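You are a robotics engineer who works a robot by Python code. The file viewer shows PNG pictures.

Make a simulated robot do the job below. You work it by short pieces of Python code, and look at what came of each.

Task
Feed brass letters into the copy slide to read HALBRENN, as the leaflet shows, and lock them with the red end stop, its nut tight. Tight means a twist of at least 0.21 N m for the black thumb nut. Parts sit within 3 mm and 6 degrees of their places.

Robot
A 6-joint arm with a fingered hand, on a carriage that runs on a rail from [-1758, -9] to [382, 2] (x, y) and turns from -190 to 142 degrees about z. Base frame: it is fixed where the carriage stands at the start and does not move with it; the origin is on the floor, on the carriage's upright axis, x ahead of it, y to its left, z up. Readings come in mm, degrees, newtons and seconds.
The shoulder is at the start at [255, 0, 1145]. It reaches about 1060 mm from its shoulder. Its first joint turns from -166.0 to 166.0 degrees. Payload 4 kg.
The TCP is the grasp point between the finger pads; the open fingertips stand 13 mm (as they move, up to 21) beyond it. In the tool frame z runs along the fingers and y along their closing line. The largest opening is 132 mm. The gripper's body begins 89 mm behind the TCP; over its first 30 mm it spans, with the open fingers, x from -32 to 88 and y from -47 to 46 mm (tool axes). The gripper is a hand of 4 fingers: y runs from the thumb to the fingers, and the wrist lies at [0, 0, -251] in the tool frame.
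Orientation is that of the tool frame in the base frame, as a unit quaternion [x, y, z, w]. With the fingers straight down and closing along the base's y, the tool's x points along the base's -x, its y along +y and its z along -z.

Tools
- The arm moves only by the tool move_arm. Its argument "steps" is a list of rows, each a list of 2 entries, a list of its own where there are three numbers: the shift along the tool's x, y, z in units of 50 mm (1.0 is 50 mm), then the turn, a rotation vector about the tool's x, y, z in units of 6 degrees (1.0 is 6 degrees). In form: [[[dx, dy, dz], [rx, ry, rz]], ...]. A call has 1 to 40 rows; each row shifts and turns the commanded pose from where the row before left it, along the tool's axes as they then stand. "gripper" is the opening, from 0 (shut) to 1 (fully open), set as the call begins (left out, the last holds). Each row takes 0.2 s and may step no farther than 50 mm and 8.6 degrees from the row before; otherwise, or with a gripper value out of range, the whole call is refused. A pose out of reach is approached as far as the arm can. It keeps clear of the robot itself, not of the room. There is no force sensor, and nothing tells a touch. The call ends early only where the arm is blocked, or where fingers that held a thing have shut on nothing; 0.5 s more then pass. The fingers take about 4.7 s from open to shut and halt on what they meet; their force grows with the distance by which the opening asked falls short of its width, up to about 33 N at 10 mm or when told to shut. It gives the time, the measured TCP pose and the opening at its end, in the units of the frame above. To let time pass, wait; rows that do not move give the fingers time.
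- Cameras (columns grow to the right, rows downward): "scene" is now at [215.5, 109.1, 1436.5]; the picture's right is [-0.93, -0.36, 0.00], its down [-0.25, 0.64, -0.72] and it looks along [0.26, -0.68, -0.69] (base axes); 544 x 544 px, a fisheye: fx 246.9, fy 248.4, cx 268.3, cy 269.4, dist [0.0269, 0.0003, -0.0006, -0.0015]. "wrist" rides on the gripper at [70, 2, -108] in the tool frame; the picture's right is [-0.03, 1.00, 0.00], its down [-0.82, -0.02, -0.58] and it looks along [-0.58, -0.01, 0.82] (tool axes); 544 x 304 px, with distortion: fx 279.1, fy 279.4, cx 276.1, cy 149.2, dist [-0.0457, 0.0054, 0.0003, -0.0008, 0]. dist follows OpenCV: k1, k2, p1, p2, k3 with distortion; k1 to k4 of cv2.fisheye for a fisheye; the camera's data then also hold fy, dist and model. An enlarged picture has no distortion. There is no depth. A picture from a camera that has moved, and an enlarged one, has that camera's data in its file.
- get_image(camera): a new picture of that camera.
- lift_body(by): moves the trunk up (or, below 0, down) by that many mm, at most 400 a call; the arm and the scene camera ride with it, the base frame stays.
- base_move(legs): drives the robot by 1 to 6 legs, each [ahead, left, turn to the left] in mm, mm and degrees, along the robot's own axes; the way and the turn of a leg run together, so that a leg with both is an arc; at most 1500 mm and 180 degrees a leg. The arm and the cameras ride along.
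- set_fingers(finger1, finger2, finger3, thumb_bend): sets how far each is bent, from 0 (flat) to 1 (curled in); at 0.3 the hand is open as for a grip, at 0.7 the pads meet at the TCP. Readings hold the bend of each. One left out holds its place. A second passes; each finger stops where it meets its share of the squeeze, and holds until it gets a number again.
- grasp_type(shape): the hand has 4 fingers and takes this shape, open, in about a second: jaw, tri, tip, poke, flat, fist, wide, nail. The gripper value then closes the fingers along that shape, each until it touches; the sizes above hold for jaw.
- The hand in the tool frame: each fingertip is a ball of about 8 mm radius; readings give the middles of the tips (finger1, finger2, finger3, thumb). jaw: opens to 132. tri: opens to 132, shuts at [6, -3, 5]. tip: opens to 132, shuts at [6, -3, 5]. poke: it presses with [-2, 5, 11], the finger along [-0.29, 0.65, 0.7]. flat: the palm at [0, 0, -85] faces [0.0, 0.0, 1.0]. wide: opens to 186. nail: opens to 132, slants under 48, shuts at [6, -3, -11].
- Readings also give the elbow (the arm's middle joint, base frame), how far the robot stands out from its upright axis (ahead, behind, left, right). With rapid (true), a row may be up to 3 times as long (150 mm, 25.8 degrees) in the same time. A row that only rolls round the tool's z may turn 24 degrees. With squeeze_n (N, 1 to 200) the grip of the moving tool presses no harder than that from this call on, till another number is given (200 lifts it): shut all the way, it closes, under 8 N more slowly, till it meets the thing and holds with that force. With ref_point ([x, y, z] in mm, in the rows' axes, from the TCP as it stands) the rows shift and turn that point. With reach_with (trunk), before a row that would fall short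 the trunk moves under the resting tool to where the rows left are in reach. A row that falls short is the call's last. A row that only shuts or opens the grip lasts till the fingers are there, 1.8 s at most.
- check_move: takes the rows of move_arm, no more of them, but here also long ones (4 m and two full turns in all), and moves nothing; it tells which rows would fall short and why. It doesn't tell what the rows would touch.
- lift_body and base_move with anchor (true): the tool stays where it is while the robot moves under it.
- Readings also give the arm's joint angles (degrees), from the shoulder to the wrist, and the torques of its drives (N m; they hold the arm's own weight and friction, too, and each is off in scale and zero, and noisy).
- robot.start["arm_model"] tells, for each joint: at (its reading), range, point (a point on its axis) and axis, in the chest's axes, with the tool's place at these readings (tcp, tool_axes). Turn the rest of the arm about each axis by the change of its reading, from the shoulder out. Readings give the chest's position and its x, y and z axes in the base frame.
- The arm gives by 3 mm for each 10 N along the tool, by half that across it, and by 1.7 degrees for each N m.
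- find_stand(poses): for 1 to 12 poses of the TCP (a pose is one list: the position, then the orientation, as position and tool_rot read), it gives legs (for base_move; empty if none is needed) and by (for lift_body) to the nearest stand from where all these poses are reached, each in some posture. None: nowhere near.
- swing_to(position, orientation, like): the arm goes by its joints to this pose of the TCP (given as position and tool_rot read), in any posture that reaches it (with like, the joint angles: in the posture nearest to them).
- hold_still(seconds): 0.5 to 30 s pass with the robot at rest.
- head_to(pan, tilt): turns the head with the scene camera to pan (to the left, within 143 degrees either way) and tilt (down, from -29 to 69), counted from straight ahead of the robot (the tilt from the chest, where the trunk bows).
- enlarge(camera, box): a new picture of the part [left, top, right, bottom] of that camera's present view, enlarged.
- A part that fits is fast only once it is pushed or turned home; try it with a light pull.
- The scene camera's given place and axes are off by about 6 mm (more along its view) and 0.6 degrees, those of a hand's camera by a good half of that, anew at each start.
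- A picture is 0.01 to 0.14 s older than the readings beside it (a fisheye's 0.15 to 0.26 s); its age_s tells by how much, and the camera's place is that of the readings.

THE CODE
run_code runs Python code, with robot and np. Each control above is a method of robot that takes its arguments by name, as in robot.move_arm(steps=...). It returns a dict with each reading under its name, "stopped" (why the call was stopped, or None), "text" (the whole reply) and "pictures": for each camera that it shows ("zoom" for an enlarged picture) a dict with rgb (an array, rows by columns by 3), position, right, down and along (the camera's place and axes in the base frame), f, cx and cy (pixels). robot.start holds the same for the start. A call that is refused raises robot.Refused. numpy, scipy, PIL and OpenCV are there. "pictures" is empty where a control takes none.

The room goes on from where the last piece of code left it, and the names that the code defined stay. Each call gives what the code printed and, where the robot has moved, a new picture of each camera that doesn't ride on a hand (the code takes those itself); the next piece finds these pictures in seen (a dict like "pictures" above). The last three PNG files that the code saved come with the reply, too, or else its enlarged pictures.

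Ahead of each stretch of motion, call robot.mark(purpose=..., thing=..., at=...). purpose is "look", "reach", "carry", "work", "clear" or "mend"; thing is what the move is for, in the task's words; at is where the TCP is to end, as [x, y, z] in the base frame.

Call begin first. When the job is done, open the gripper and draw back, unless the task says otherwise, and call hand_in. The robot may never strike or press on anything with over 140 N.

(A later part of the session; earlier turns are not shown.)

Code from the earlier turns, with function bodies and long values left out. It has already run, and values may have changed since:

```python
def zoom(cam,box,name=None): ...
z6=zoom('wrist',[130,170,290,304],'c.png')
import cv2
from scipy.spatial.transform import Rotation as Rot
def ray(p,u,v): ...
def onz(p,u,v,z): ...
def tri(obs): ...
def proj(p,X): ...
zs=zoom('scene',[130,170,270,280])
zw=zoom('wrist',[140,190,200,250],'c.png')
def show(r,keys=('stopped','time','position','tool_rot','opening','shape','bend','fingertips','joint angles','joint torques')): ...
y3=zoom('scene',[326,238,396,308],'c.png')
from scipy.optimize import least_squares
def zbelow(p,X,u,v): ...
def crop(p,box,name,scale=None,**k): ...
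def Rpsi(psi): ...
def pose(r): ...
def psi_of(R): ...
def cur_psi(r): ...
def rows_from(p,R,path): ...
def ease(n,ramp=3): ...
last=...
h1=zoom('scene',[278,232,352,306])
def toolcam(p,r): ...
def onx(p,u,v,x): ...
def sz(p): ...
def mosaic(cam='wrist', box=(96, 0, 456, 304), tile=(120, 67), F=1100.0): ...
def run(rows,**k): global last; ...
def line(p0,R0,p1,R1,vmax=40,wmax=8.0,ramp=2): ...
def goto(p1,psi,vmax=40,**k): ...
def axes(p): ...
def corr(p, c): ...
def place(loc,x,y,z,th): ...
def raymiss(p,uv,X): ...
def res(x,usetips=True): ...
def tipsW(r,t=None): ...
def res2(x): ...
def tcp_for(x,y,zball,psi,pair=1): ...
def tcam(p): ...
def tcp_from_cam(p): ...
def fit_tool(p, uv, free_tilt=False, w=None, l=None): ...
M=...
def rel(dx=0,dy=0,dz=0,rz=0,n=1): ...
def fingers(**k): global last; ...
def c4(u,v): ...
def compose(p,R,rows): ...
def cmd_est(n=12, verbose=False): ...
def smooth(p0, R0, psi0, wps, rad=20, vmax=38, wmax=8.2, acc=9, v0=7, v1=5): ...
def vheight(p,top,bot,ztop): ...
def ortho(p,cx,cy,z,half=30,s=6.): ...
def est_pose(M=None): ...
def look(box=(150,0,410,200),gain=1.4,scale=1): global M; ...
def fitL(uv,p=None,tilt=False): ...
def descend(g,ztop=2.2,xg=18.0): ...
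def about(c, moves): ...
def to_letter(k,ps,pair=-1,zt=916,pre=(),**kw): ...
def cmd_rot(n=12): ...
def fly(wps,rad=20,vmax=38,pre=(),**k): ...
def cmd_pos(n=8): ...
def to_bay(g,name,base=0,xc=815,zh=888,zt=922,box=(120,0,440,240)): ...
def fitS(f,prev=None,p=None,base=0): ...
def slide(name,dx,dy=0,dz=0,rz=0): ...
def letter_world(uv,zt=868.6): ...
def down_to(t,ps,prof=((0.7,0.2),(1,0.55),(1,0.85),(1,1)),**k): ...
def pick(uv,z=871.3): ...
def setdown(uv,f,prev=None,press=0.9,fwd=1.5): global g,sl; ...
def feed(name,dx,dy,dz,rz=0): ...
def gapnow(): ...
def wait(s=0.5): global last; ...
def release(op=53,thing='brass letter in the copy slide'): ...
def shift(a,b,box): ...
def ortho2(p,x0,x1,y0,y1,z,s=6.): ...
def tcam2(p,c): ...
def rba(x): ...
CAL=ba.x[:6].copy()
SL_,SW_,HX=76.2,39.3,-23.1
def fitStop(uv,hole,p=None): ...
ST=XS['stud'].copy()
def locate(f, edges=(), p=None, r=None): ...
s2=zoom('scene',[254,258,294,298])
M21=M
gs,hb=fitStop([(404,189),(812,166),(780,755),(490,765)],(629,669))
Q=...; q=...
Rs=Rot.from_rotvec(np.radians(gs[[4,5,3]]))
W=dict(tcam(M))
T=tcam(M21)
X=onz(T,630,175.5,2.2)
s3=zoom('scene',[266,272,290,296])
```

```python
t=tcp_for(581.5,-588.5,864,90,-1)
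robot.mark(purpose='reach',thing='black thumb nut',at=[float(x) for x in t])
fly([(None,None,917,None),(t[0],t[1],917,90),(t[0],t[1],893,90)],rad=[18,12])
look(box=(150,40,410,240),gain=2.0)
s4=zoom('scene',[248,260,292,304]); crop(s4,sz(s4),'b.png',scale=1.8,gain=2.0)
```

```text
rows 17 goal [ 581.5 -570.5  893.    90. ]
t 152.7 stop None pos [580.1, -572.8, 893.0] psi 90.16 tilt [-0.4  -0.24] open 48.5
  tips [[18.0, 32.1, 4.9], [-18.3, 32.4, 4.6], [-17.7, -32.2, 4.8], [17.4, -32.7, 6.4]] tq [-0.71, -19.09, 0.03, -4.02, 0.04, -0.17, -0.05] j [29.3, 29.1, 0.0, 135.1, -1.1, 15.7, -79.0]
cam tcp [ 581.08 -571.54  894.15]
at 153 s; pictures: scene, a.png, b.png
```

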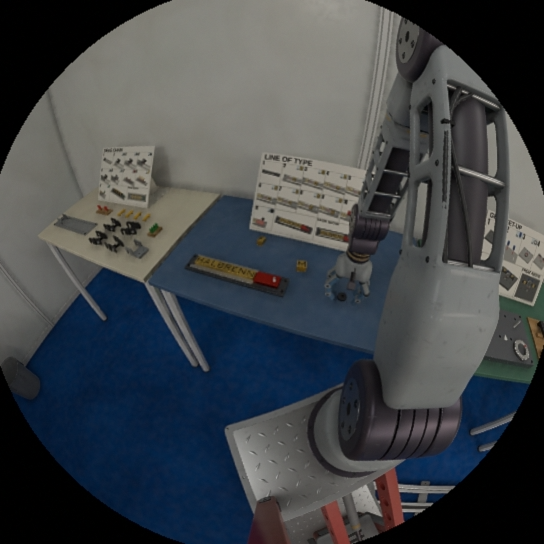

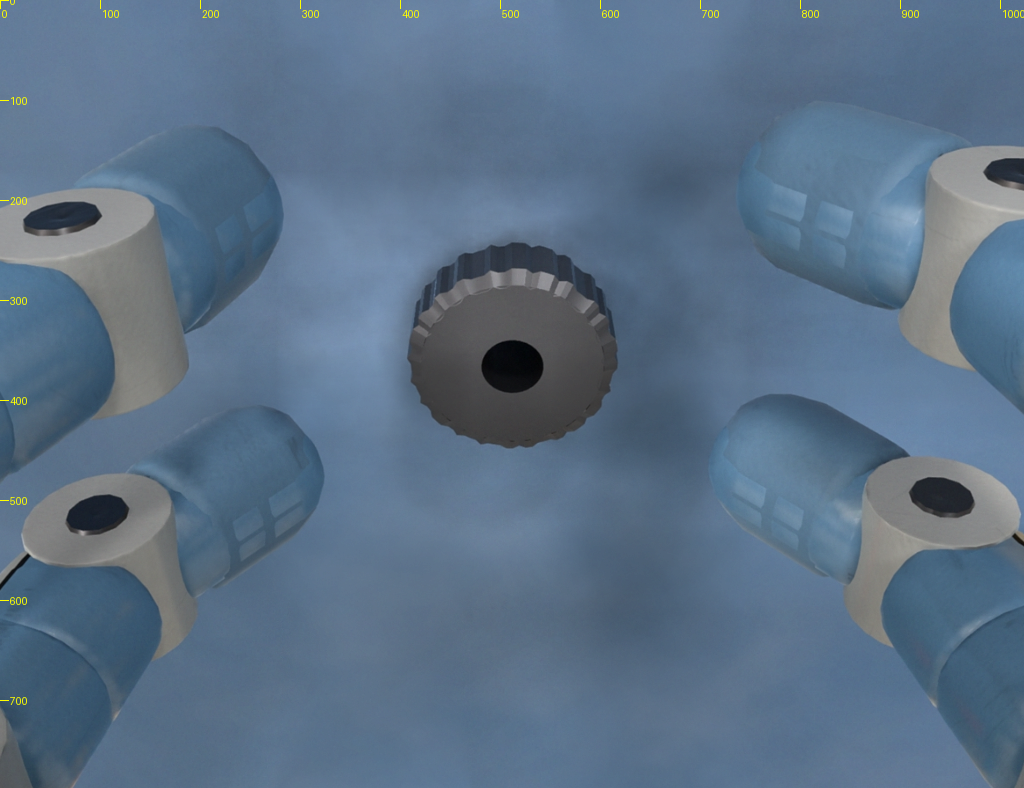

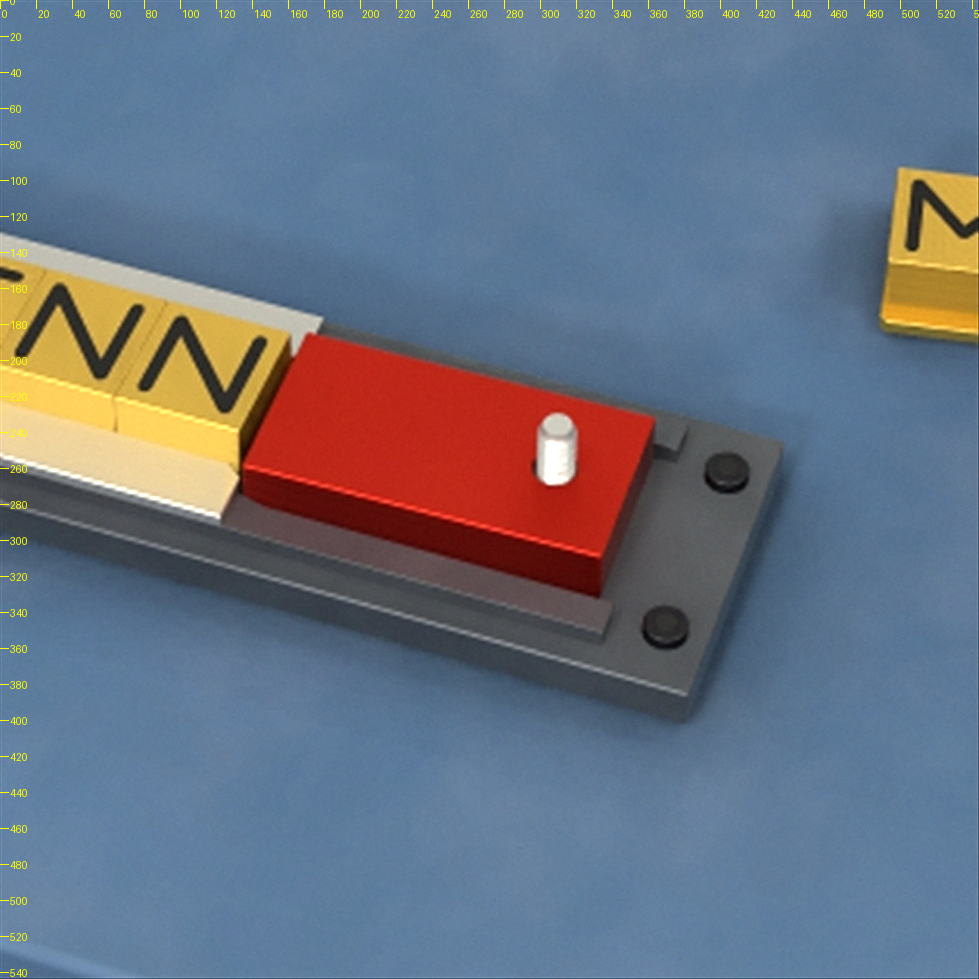

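```python
def ony(p,u,v,y):
    o,d=ray(p,u,v); return o+d*(y-o[1])/d[1]
for n,uv,y in [('stop FL',(243,464),-550.5),('stop BL',(305,333),-589.75),('stop FR',(601,555),-552.1),('stop BR',(654,420),-591.35),('N F',(238,429),-555.2),('N B',(290,333),-585.0),('rail F',(219,517),-540.85),('rail B',(323,317),-600.2),('plate F',(688,693),-535.44),('plate B',(784,443),-606.26),('wall F',(604,631),-541.2)]:
    print(n,ony(s4,uv[0]/1.8,uv[1]/1.8,y))
M22=M;L22=last
def worldcam(Mx,q,Q):
    W=dict(tcam(Mx));W['position']=q+Q.apply(W['position'])
    for k in('right','down','along'):W[k]=Q.apply(W[k])
    return W
W=worldcam(M,*est_pose(M))
for z in(866,867.5,869): print(onz(W,512.5,366.5,z),np.linalg.norm(onz(W,407,359,z-1.5)-onz(W,618,359,z-1.5)),np.linalg.norm(onz(W,481.5,367,z)-onz(W,543.5,366,z)))
print(tri([(W,512.5,366.5),(corr(z6,CAL),318.2,185)]),tri([(corr(z6,CAL),318.2,185),(h1,467.5,464.7)]))
X=onz(W,518,268,866);print('disc side',least_squares(lambda h:proj(W,X-[0,0,h[0]])[0]-[518,242],[6.]).x)
```

```text
stop FL [ 851.63 -550.5   875.91]
stop BL [ 853.32 -589.75  875.1 ]
stop FR [ 775.57 -552.1   875.47]
stop BR [ 776.73 -591.35  874.22]
N F [ 854.39 -555.2   880.61]
N B [ 854.7  -585.    879.32]
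rail F [ 853.32 -540.85  869.32]
rail B [ 853.42 -600.2   869.67]
plate F [ 751.73 -535.44  861.35]
plate B [ 752.23 -606.26  860.52]
wall F [ 771.15 -541.2   866.03]
[ 580.42 -589.26  866.  ] 30.08582520735764 8.782622861053087
[ 580.43 -588.33  867.5 ] 29.7492698688106 8.683264502902842
[ 580.44 -587.39  869.  ] 29.41271453026368 8.58390614475271
(array([ 580.5 , -591.05,  864.16]), [0.6, 0.6]) (array([ 582.8 , -591.81,  862.69]), [0.3, 0.3])
disc side [7.95]
at 153 s; pictures: none, as the robot has not moved
```

```python
down_to(tcp_for(580.4,-589.4,863.8,90,-1),90)
look(box=(150,70,410,240),gain=2.0);print(cmd_pos())
```

```text
delta [ -0.86  -0.63 -24.72]
t 153.9 stop None pos [580.2, -572.2, 868.8] psi 90.16 tilt [-0.4  -0.24] open 48.5
  tips [[18.0, 32.1, 4.9], [-18.3, 32.4, 4.6], [-17.7, -32.2, 4.8], [17.4, -32.7, 6.4]] tq [-0.44, -19.79, 0.25, -3.47, 0.25, -0.12, -0.1] j [29.3, 33.0, 0.0, 135.0, -1.6, 11.9, -78.5]
cam tcp [ 580.93 -571.71  868.54]
[ 580.32 -571.33  868.86]
at 154 s; pictures: scene, a.png
```

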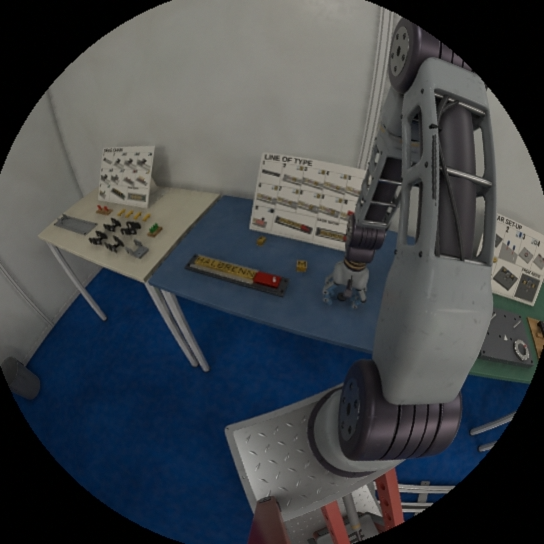

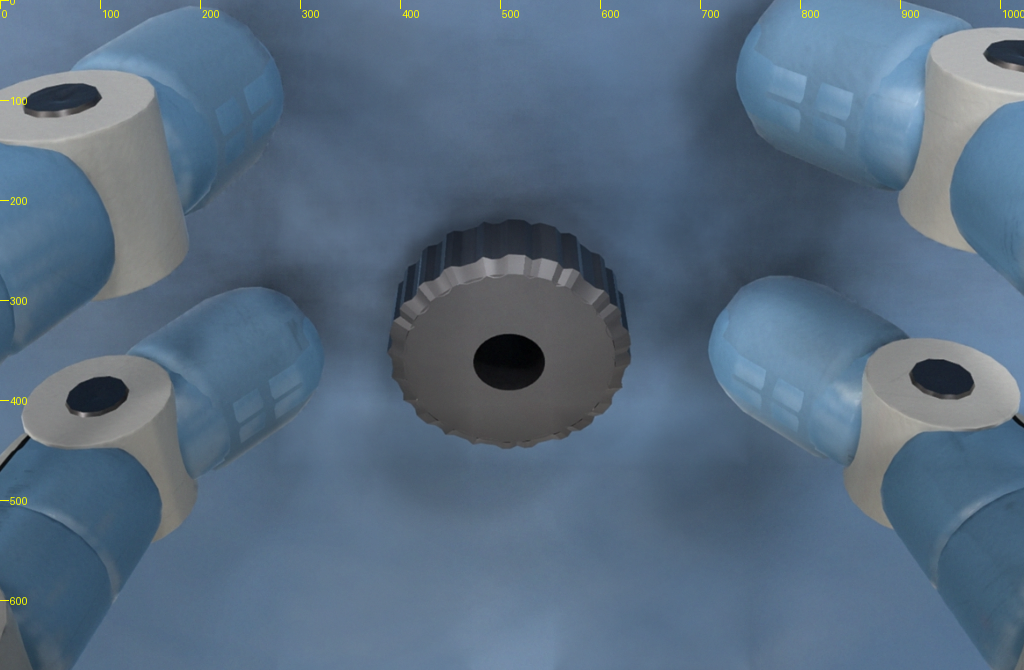

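```python
M23=M;L23=last
W2=worldcam(M,*est_pose(M));print(tri([(W,512.5,366.5),(W2,509,362)]))
T=tcam(M)
for z in(2,3,4): print(z,onz(T,509,362.3,z),np.linalg.norm(onz(T,387.5,352,z+1.5)-onz(T,631,351,z+1.5)),np.linalg.norm(onz(T,473,363,z)-onz(T,545,361,z)))
print('tips in picture',[ (onz(T,324,360,5),onz(T,709,350,5)) ])
```

```text
(array([ 580.16, -585.71,  871.69]), [0.3, 0.3])
2 [-17.59  -0.82   2.  ] 30.121562416289862 8.847776051214575
3 [-18.36  -0.83   3.  ] 30.398376243471226 8.93022264721528
4 [-19.13  -0.84   4.  ] 30.675190070652583 9.012669243215983
tips in picture [(array([-18.79, -24.15,   5.  ]), array([-18.74,  24.25,   5.  ]))]
at 154 s; pictures: none, as the robot has not moved
```

```python
fingers(finger2=0.66,finger3=0.66)
look(box=(150,70,410,240),gain=2.0)
```

```text
t 155.1 stop None pos [581.6, -573.4, 868.1] open 49.9 bend [0.55, 0.62, 0.62, 0.55] 
  tips [[18.0, 32.1, 4.9], [-18.1, 21.0, 7.3], [-17.7, -20.2, 7.3], [17.4, -32.7, 6.4]] tq [-0.4, -19.32, -0.01, -3.32, 0.14, -0.18, -0.02]
cam tcp [ 580.91 -571.8   869.  ]
at 155 s; pictures: scene, a.png
```

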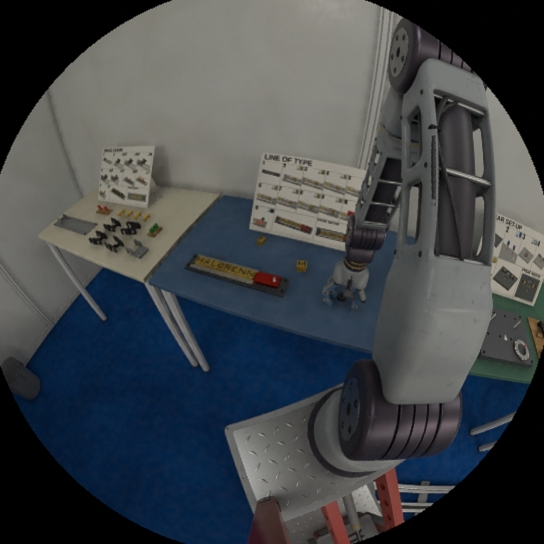

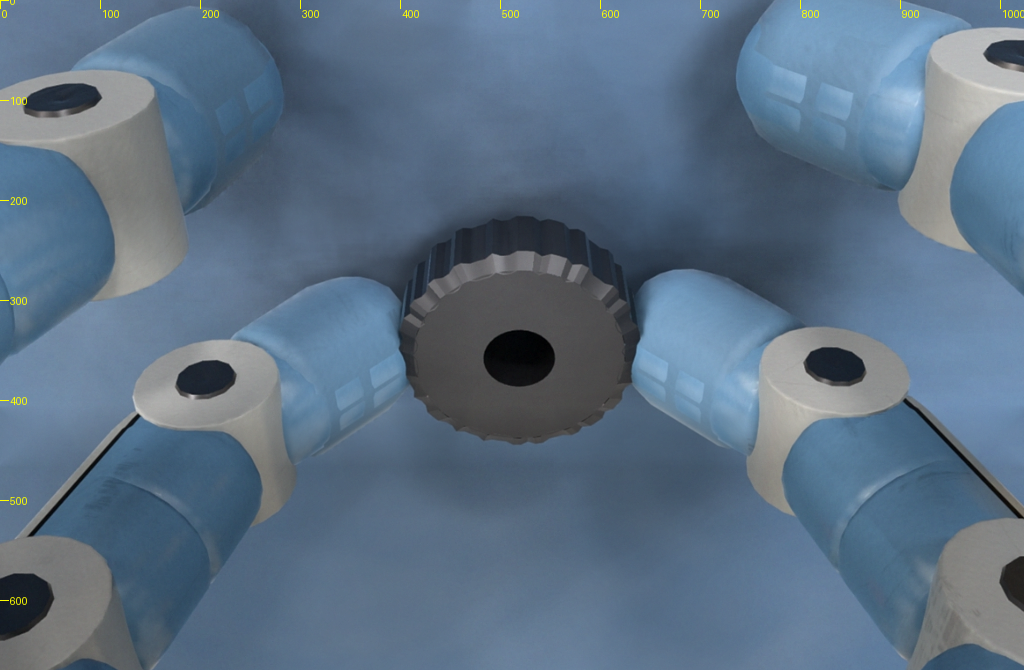

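```python
M24=M
nc=np.array([-17.7,0.4,17.3]); ps=195
t=ST-Rpsi(ps).apply(nc)+[0,0,4.0]
robot.mark(purpose='carry',thing='black thumb nut',at=[float(t[0]),float(t[1]),904])
fly([(None,None,921,None),(t[0],t[1],921,ps),(t[0],t[1],t[2],ps)],rad=[24,8])
look(box=(120,20,440,304),gain=1.8)
s5=zoom('scene',[254,252,294,292]); crop(s5,sz(s5),'b.png',scale=1.8,gain=2.0)
```

```text
rows 19 goal [ 774.7 -575.6  909.3  195. ]
t 159.4 stop None pos [774.6, -574.2, 907.3] psi 194.95 tilt [-0.13  0.1 ] open 49.9
  tips [[18.0, 32.1, 4.9], [-18.1, 21.0, 7.3], [-17.7, -20.2, 7.3], [17.4, -32.7, 6.4]] tq [-0.53, -21.41, 0.19, -5.73, 0.17, -0.2, -0.04] j [5.0, 32.4, 0.0, 122.0, 0.0, 25.8, -160.5]
cam tcp [ 774.74 -573.45  907.45]
at 159 s; pictures: scene, a.png, b.png
```

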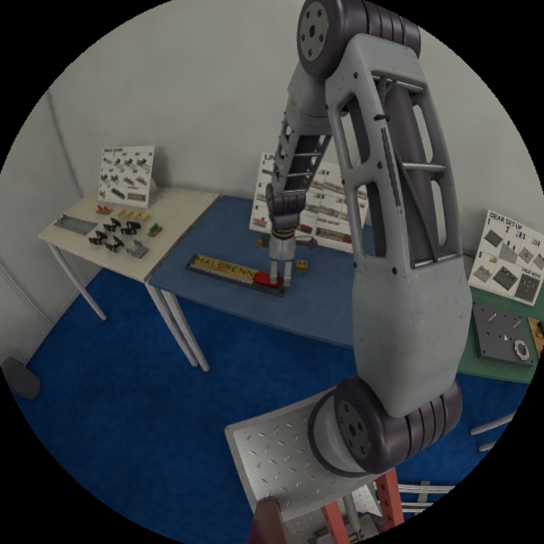

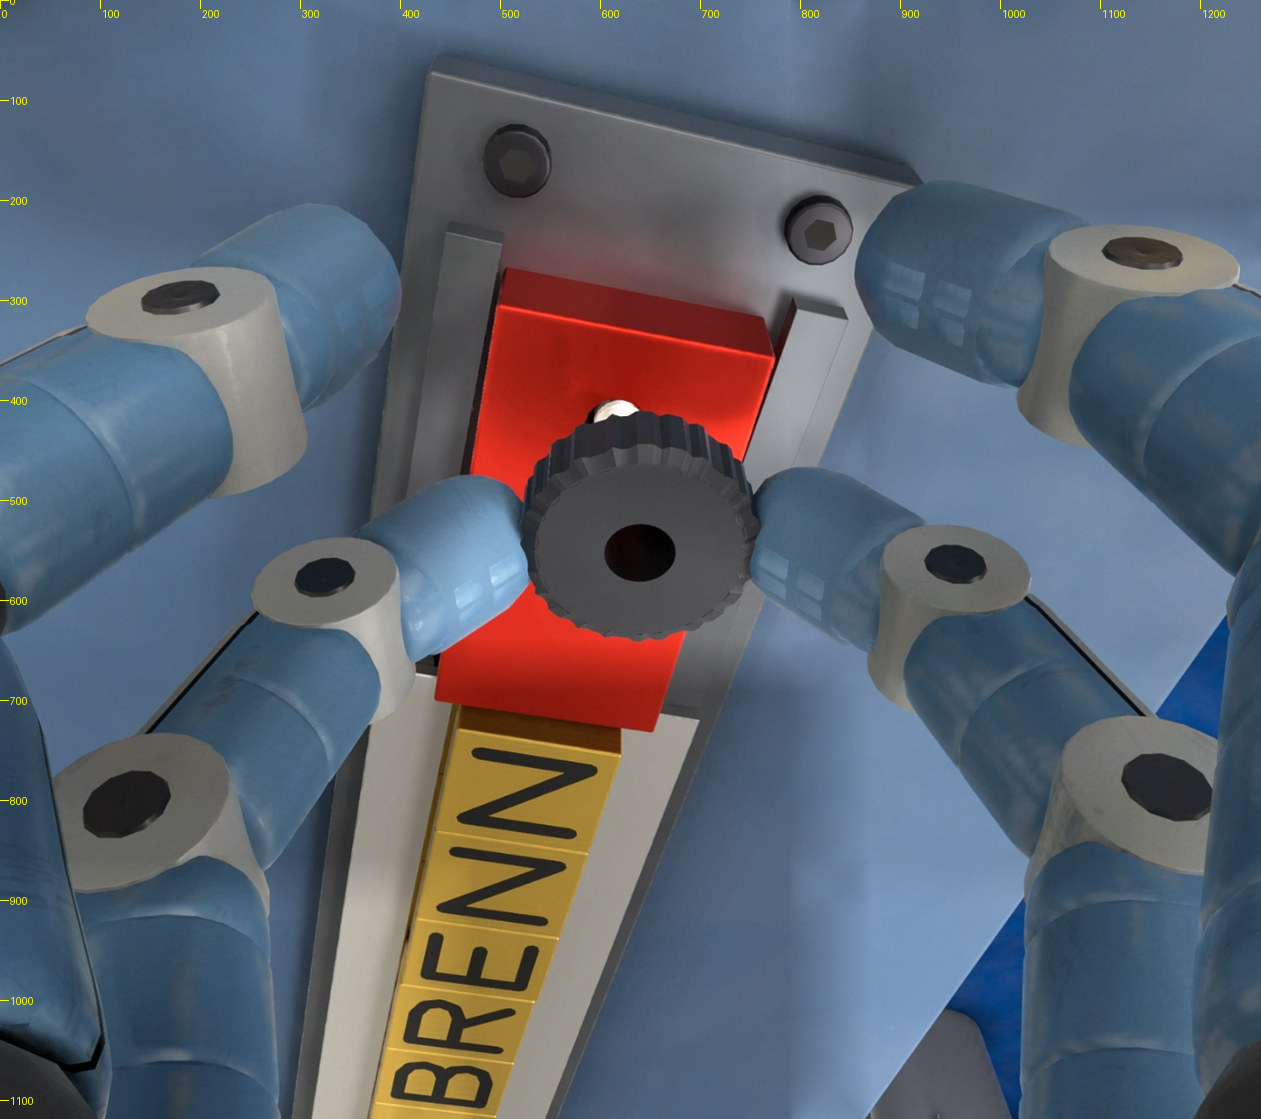

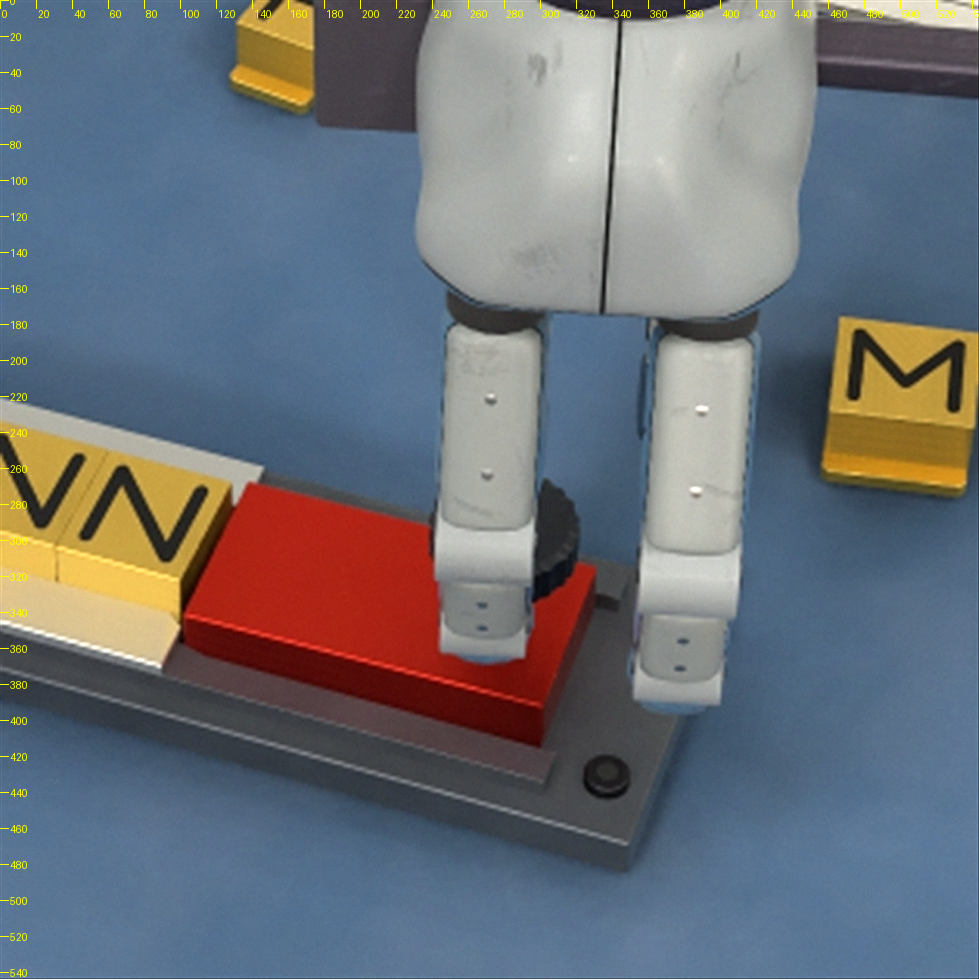

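```python
M25=M;L25=last
q,Q=locate({'sc_b':(516.5,165),'sc_f':(820.5,235),'pl_b':(427,69),'ro_f':(700,719)})
print('tcp',q,'stud in tool',Q.inv().apply(ST-q),'cmd',cmd_pos())
W=worldcam(M,q,Q)
a=onx(W,499,305,776.8);b=onx(W,775,356,776.1);print('stop rear top',a,b,'bottom',onx(W,506,267,776.8),onx(W,765,317,776.1))
crop(M,[500,380,780,660],'a.png',scale=3.6,gain=2.6,pts=None)
crop(M24,[500-118.24,380-197.06,780-118.24,660-197.06],'b.png',scale=3.6,gain=2.2,pts=None)
print(M['cx']-M24['cx'],M['cy']-M24['cy'])
```

```text
locate [ 0.08  0.06  0.2   0.01 -0.04 -0.03] res [ 0.  -0.4 -0.2 -0.4  0.4  0.4 -0.3  0.6]
tcp [ 774.75 -573.76  907.58] stud in tool [-17.16  -1.39  19.52] cmd [ 774.65 -575.49  909.1 ]
stop rear top [ 776.8  -591.22  874.3 ] [ 776.1  -551.99  873.26] bottom [ 776.8  -591.31  861.13] [ 776.1  -551.92  860.38]
118.23719097097819 197.06198495163022
at 159 s; pictures: scene, a.png, b.png
```

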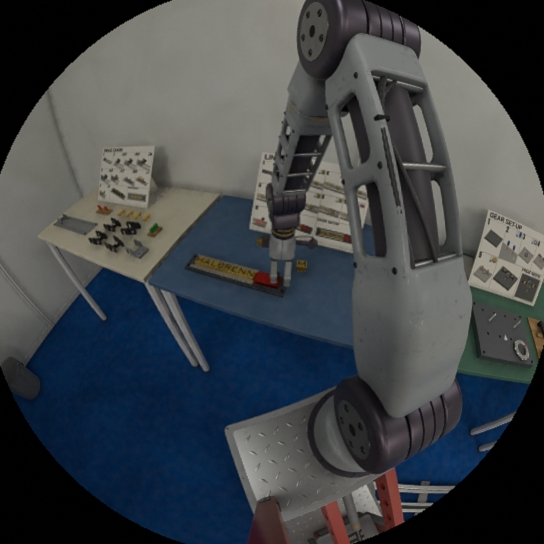

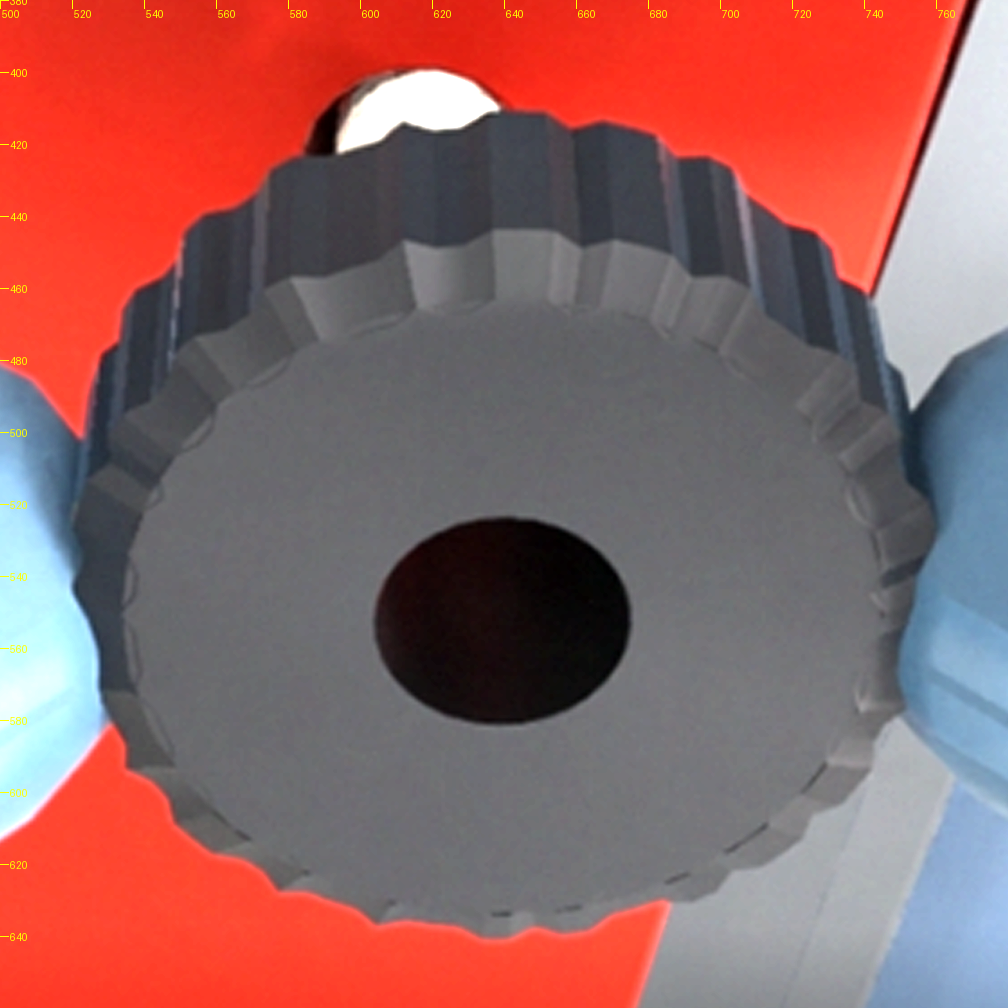

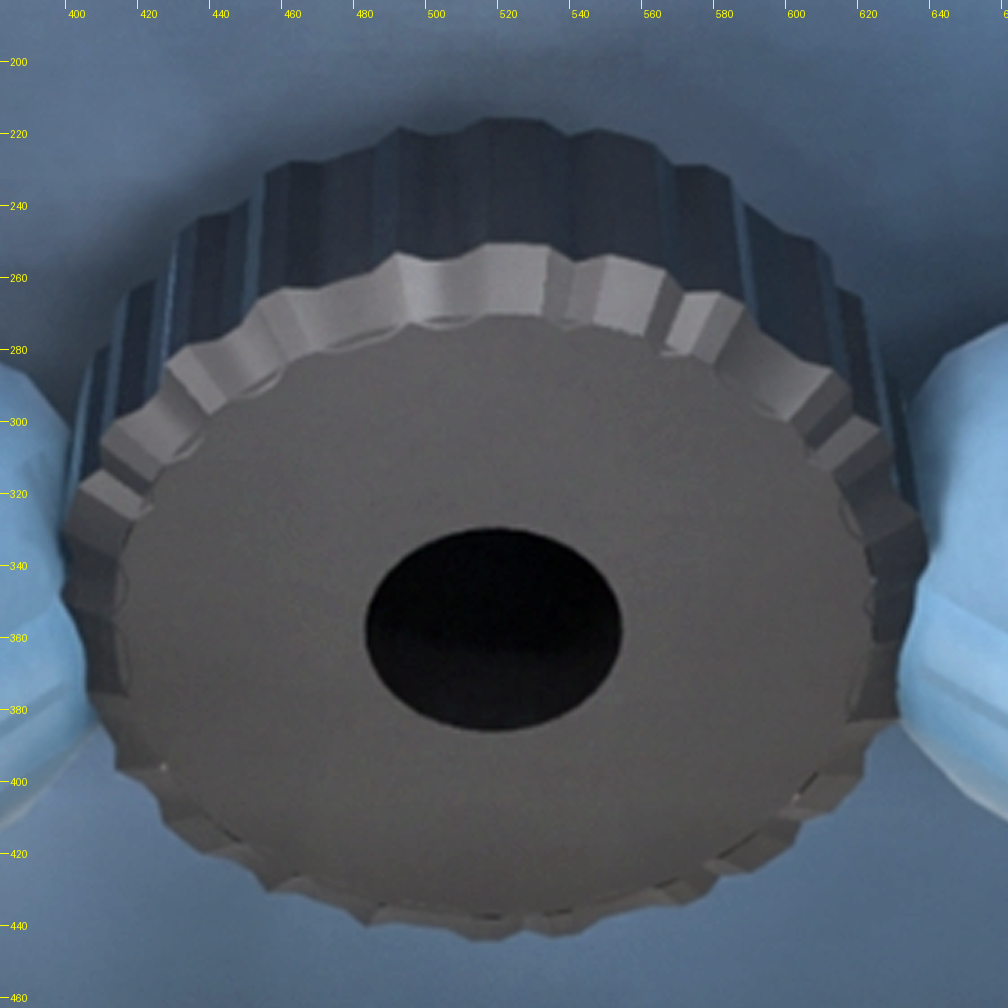

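```python
T=tcam(M)
for z in(2.5,3.2,4): print(z,onz(T,500+503/3.6,380+621/3.6,z),np.linalg.norm(onz(T,500+374/3.6,380+622/3.6,z)-onz(T,500+631/3.6,380+619/3.6,z)),np.linalg.norm(onz(T,500+73/3.6,380+520/3.6,z+1.5)-onz(T,500+936/3.6,380+520/3.6,z+1.5)))
run(rel(0.9,-1.4,0.8,n=2))
look(box=(120,20,440,304),gain=1.8)
```

```text
2.5 [-16.96   0.74   2.5 ] 8.771065051227986 29.331360105933552
3.2 [-17.49   0.74   3.2 ] 8.828011969531769 29.519183436856046
4 [-18.1    0.75   4.  ] 8.893094161878953 29.73383867219604
t 160.0 stop None pos [773.5, -574.8, 908.3] psi 194.93 tilt [-0.01  0.11] open 49.9
  tips [[18.0, 32.1, 4.9], [-18.1, 21.0, 7.3], [-17.7, -20.2, 7.3], [17.4, -32.7, 6.4]] tq [-0.12, -21.19, 0.27, -5.73, 0.23, -0.02, -0.04] j [5.2, 32.5, 0.0, 121.8, 0.0, 25.8, -160.7]
cam tcp [ 772.9  -574.56  907.44]
at 160 s; pictures: scene, a.png
```

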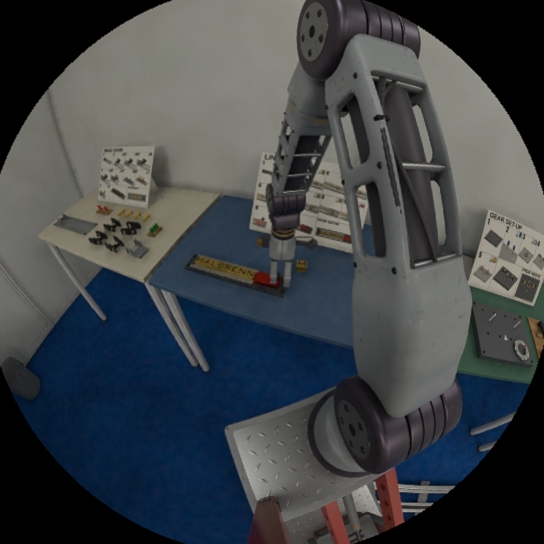

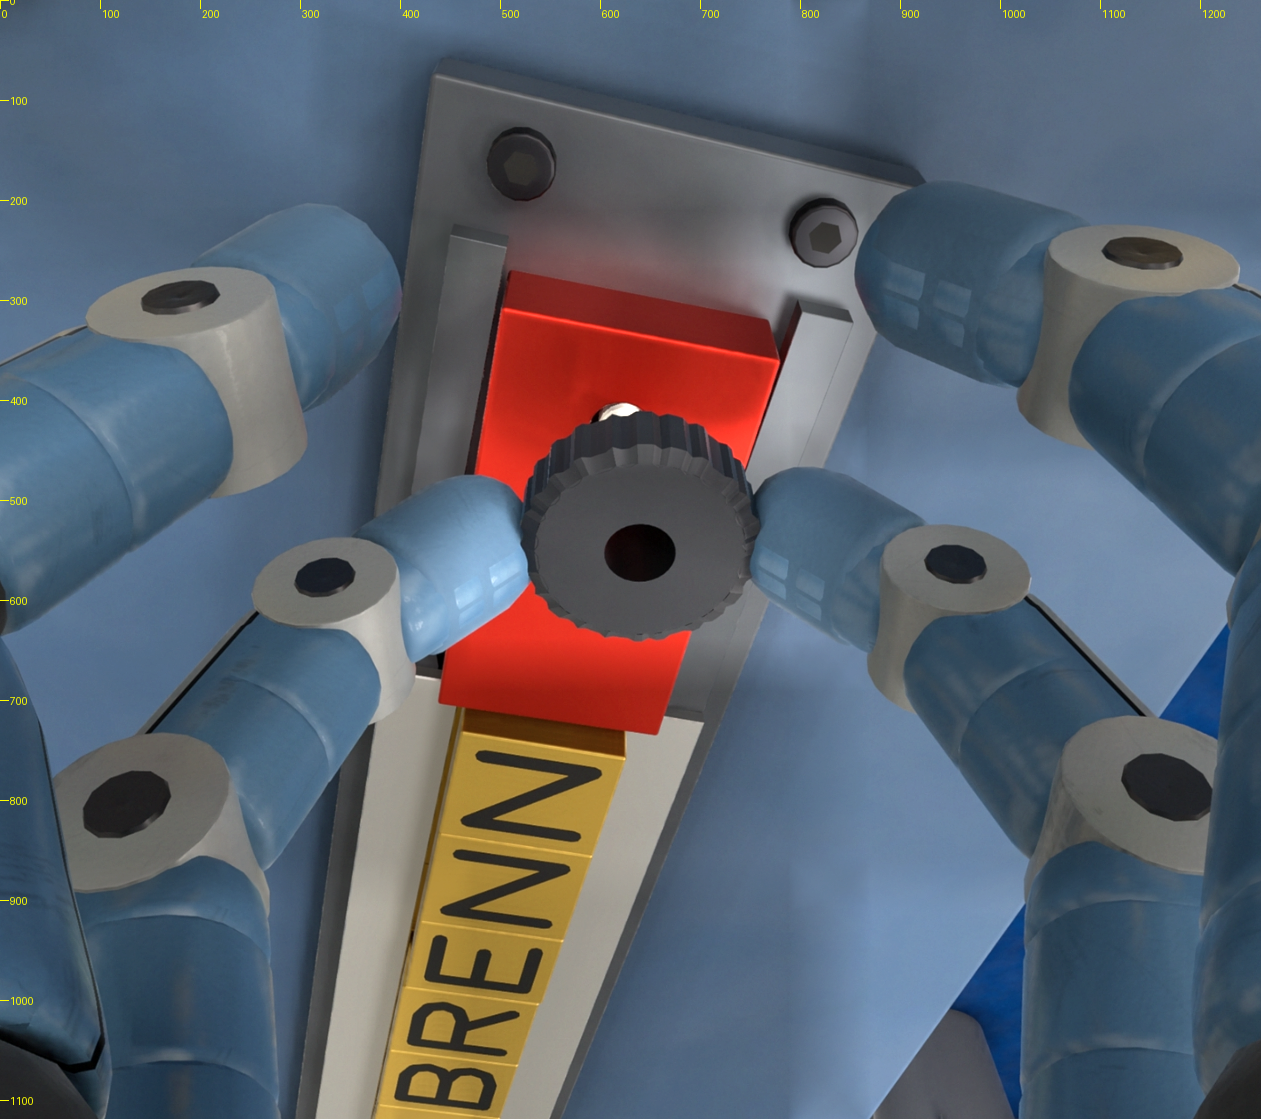

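```python
F25={'sc_b':(516.5,165),'sc_f':(820.5,235),'pl_b':(427,69),'ro_f':(700,719)}
def track(A,f,B,h=36,s=40):
    ga=cv2.cvtColor(A['rgb'],cv2.COLOR_RGB2GRAY).astype(np.float32);gb=cv2.cvtColor(B['rgb'],cv2.COLOR_RGB2GRAY).astype(np.float32);out={}
    for k,(u,v) in f.items():
        t=cv2.getRectSubPix(ga,(2*h+1,2*h+1),(float(u),float(v)));w=cv2.getRectSubPix(gb,(2*(h+s)+1,2*(h+s)+1),(float(u),float(v)))
        r=cv2.matchTemplate(w,t,cv2.TM_CCOEFF_NORMED);j,i=np.unravel_index(r[1:-1,1:-1].argmax(),r[1:-1,1:-1].shape);j+=1;i+=1
        pk=lambda a,b,c:0.5*(a-c)/(a-2*b+c)
        out[k]=(u+i-s+pk(*r[j,i-1:i+2]),v+j-s+pk(*r[j-1:j+2,i]))
    return out
def studcheck():
    q,Q=locate(track(M25,F25,M)); s=Q.inv().apply(ST-q); print('tcp',q,'stud in tool',s,'cmd',cmd_pos()); return s
studcheck()
run(rel(0.1,-0.5,1.3,n=2))
look(box=(120,20,440,304),gain=1.8);studcheck()
```

```text
locate [ 1.35  0.23 -0.6  -0.01 -0.01 -0.03] res [ 0.1 -0.2 -0.2 -0.3  0.4  0.8 -0.5 -0.2]
tcp [ 774.55 -574.45  907.27] stud in tool [-17.51  -0.75  19.23] cmd [ 774.11 -577.12  908.22]
t 160.7 stop None pos [775.6, -577.9, 906.6] psi 194.93 tilt [-0.01  0.11] open 49.9
  tips [[18.0, 32.1, 4.9], [-18.1, 21.0, 7.3], [-18.2, -18.9, 6.5], [17.4, -32.7, 6.4]] tq [-0.32, -22.47, 0.5, -5.72, 0.27, -0.17, -0.1] j [5.3, 32.8, 0.0, 121.4, 0.0, 25.9, -160.8]
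cam tcp [ 773.99 -577.36  905.61]
locate [-0.19  1.22  0.4   0.03 -0.02 -0.02] res [-0.1 -0.5  0.3 -0.4  0.3  0.6 -0.3  0.5]
tcp [ 774.6  -576.41  906.51] stud in tool [-17.98   1.15  18.46] cmd [ 773.88 -577.65  906.65]
at 161 s; pictures: scene, a.png
```

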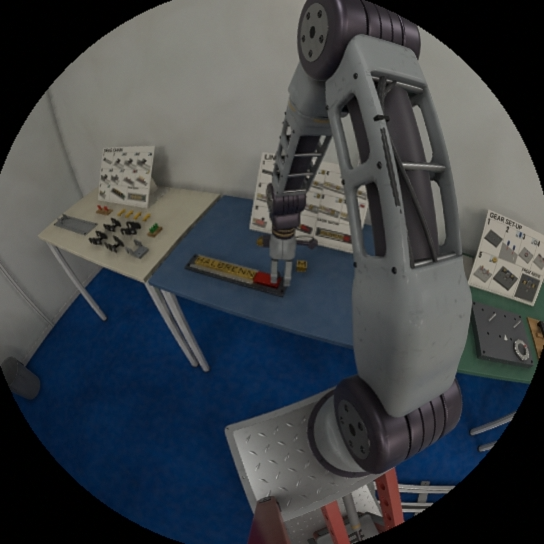

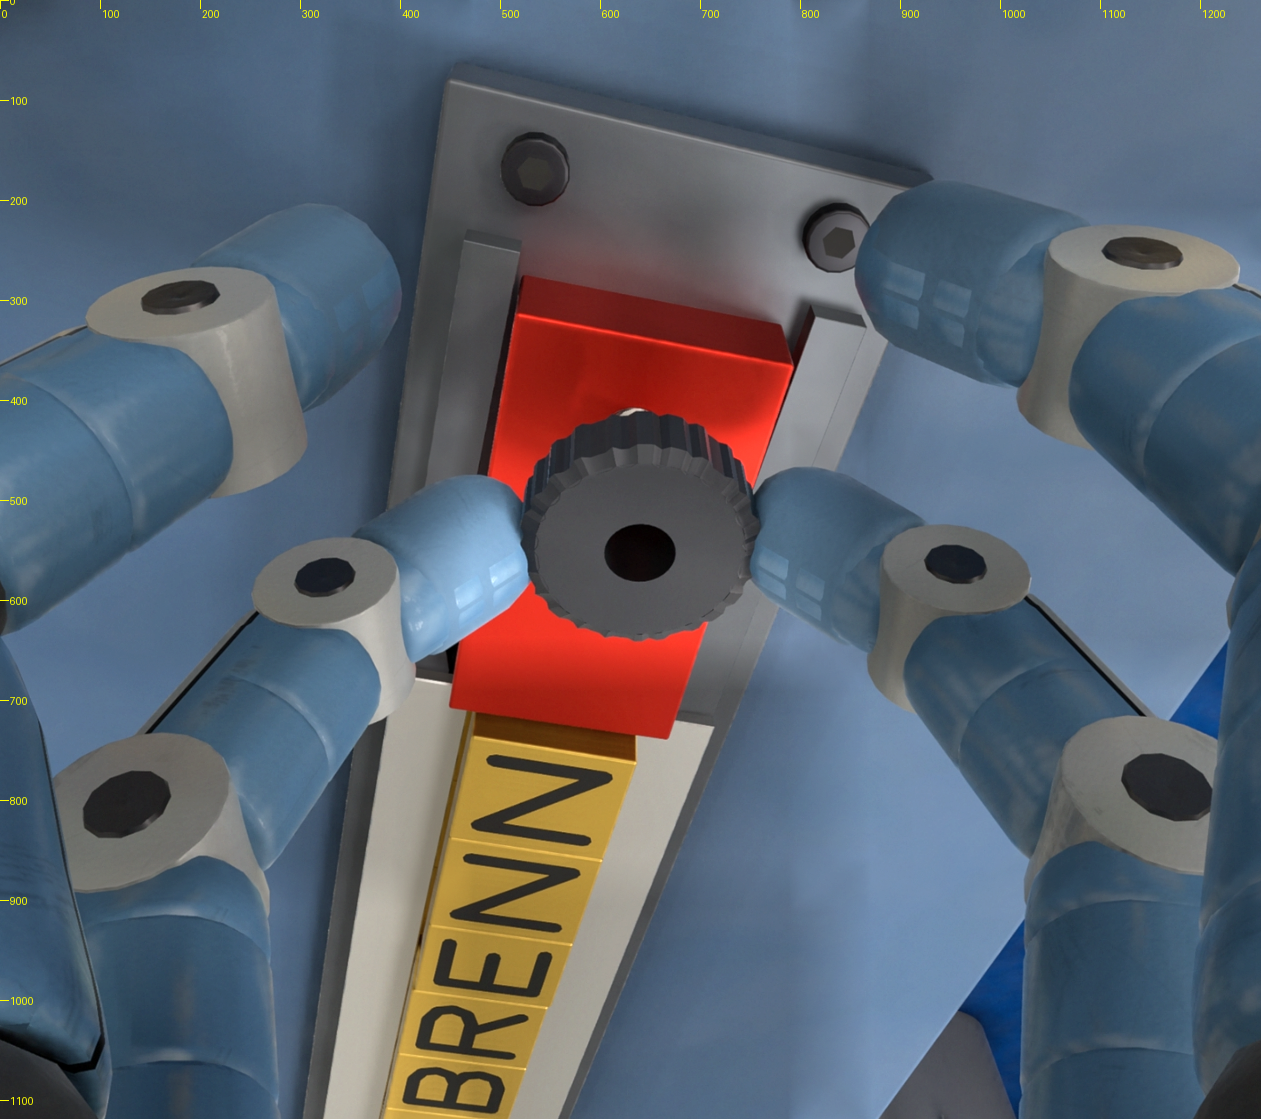

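```python
run(rel(0,0.9,1.2)+rel(0,0.3,1.2)+rel(0,0,1.1))
look(box=(120,20,440,304),gain=1.8);studcheck()
```

```text
t 161.6 stop None pos [774.2, -576.1, 904.0] psi 194.93 tilt [-0.01  0.11] open 49.9
  tips [[18.0, 32.1, 4.9], [-18.1, 21.0, 7.3], [-18.0, -20.0, 7.4], [17.4, -32.7, 6.4]] tq [-0.82, -21.43, 0.42, -5.0, 0.06, 0.13, -0.05] j [5.3, 33.1, 0.0, 121.7, 0.1, 25.3, -160.8]
cam tcp [ 772.74 -575.89  904.17]
locate [ 0.16  0.13 -0.96 -0.01  0.01 -0.04] res [-0.4 -0.3  0.1 -0.5  0.8  0.8 -0.6 -0.2]
tcp [ 773.62 -575.86  903.13] stud in tool [-18.78   0.4   15.07] cmd [ 773.58 -576.47  903.37]
at 162 s; pictures: scene, a.png
```

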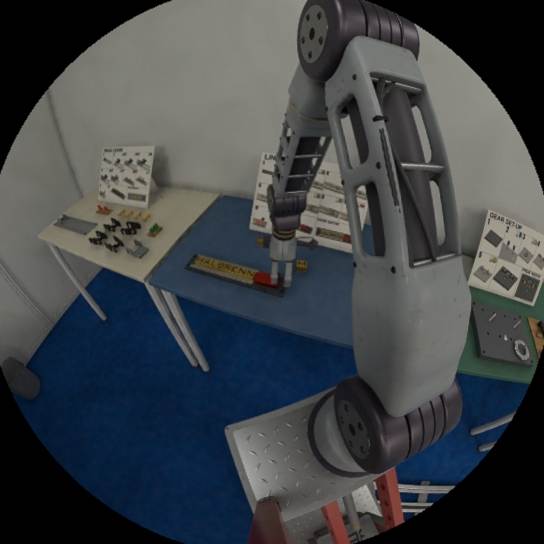

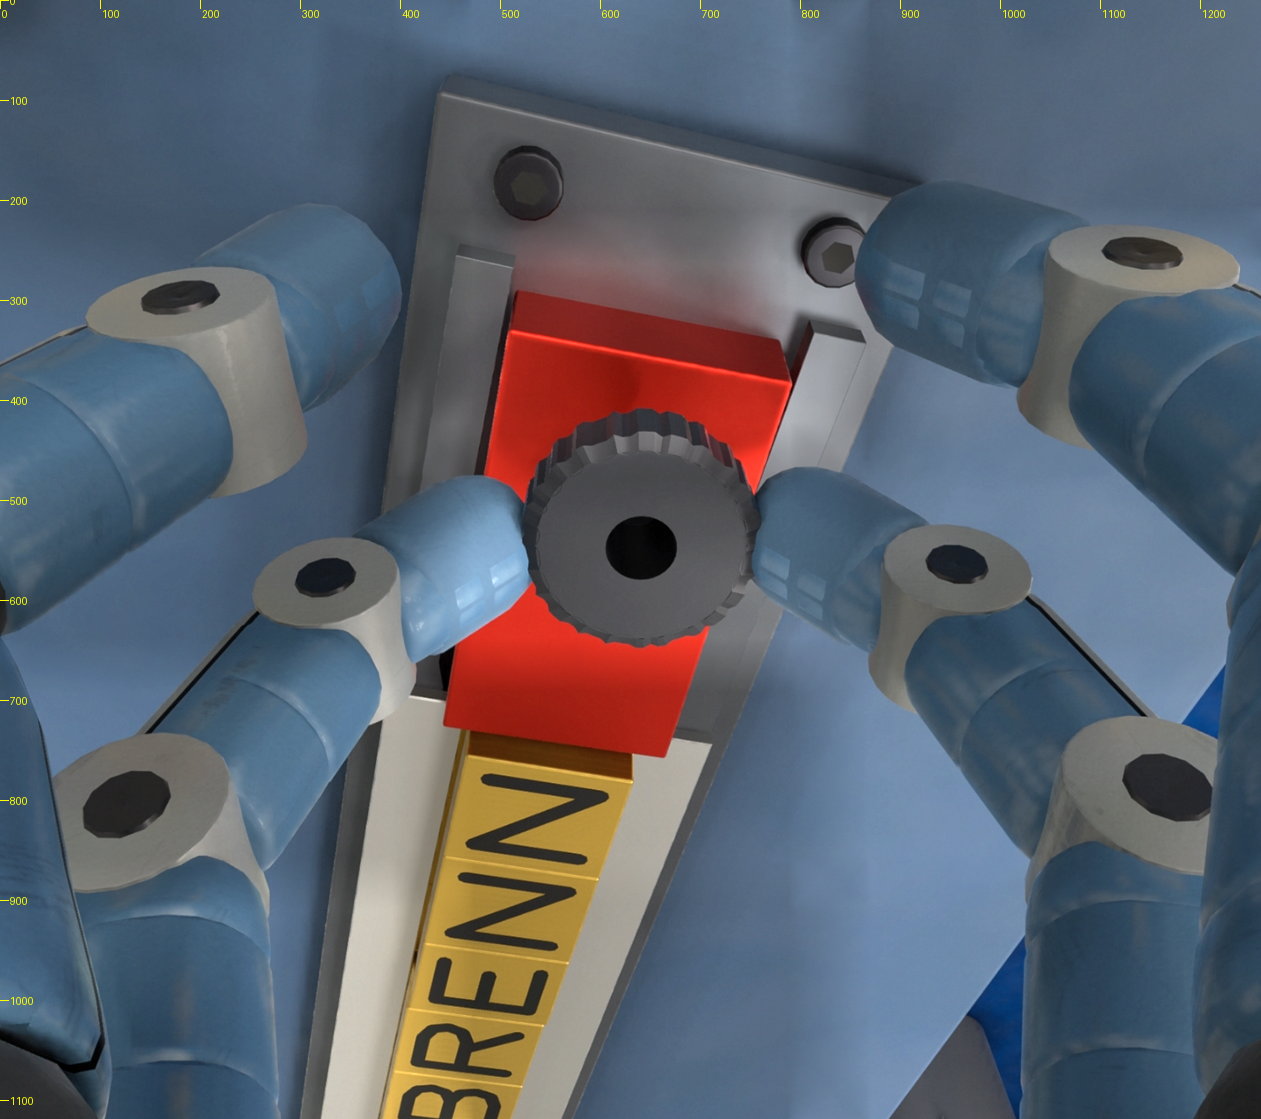

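```python
M26=M
def hole_fit(Mx,uv,thr=None):
    g=Mx['rgb'].astype(np.float32)[...,1:].mean(2); g=cv2.GaussianBlur(g,(0,0),0.8); pts=[]
    from scipy.ndimage import map_coordinates
    for a in np.radians(np.arange(0,360,6)):
        r=np.arange(15,48,0.25); x=uv[0]+r*np.cos(a); y=uv[1]+r*np.sin(a); v=map_coordinates(g,[y,x],order=1)
        d=np.gradient(v); i=d.argmax(); w=np.clip(d[max(i-6,0):i+7],0,None); rr=(r[max(i-6,0):i+7]*w).sum()/w.sum()
        pts.append((uv[0]+rr*np.cos(a),uv[1]+rr*np.sin(a)))
    e=cv2.fitEllipse(np.array(pts,np.float32)); return e,pts
def nutpose(Mx,uv,D=8.83):
    e,pts=hole_fit(Mx,uv); T=tcam(Mx); rays=[ray(T,*a) for a in pts]
    def r_(x):
        n=Rot.from_rotvec(np.radians([x[3],x[4],0])).apply([0,0,1])
        return np.r_[[np.linalg.norm(o+d*((x[:3]-o)@n)/(d@n)-x[:3])-D/2 for o,d in rays]]
    g=least_squares(r_,[-18,0,3,0,0],loss='soft_l1',f_scale=0.05); print('nut top x,y,z,rx,ry',g.x,'rms',round(float(np.std(g.fun)),3)); return g.x
nutpose(M23,(509,362));nutpose(M24,(519,358));nutpose(M25,(640,552));nutpose(M26,(641,548))
crop(M,[500,380,780,660],'a.png',scale=3.2,gain=2.6)
s5=zoom('scene',[254,252,294,292]); crop(s5,[180,220,420,440],'b.png',scale=4,gain=2.4)
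```

```text
nut top x,y,z,rx,ry [-18.    -0.86   2.56  -0.42   0.46] rms 0.014
nut top x,y,z,rx,ry [-17.91   0.39   3.17  -0.21   0.31] rms 0.013
nut top x,y,z,rx,ry [-17.89   0.71   3.64   0.36  -1.1 ] rms 0.013
nut top x,y,z,rx,ry [-17.35   0.9    3.94   0.85  -9.76] rms 0.011
at 162 s; pictures: a.png, b.png
```

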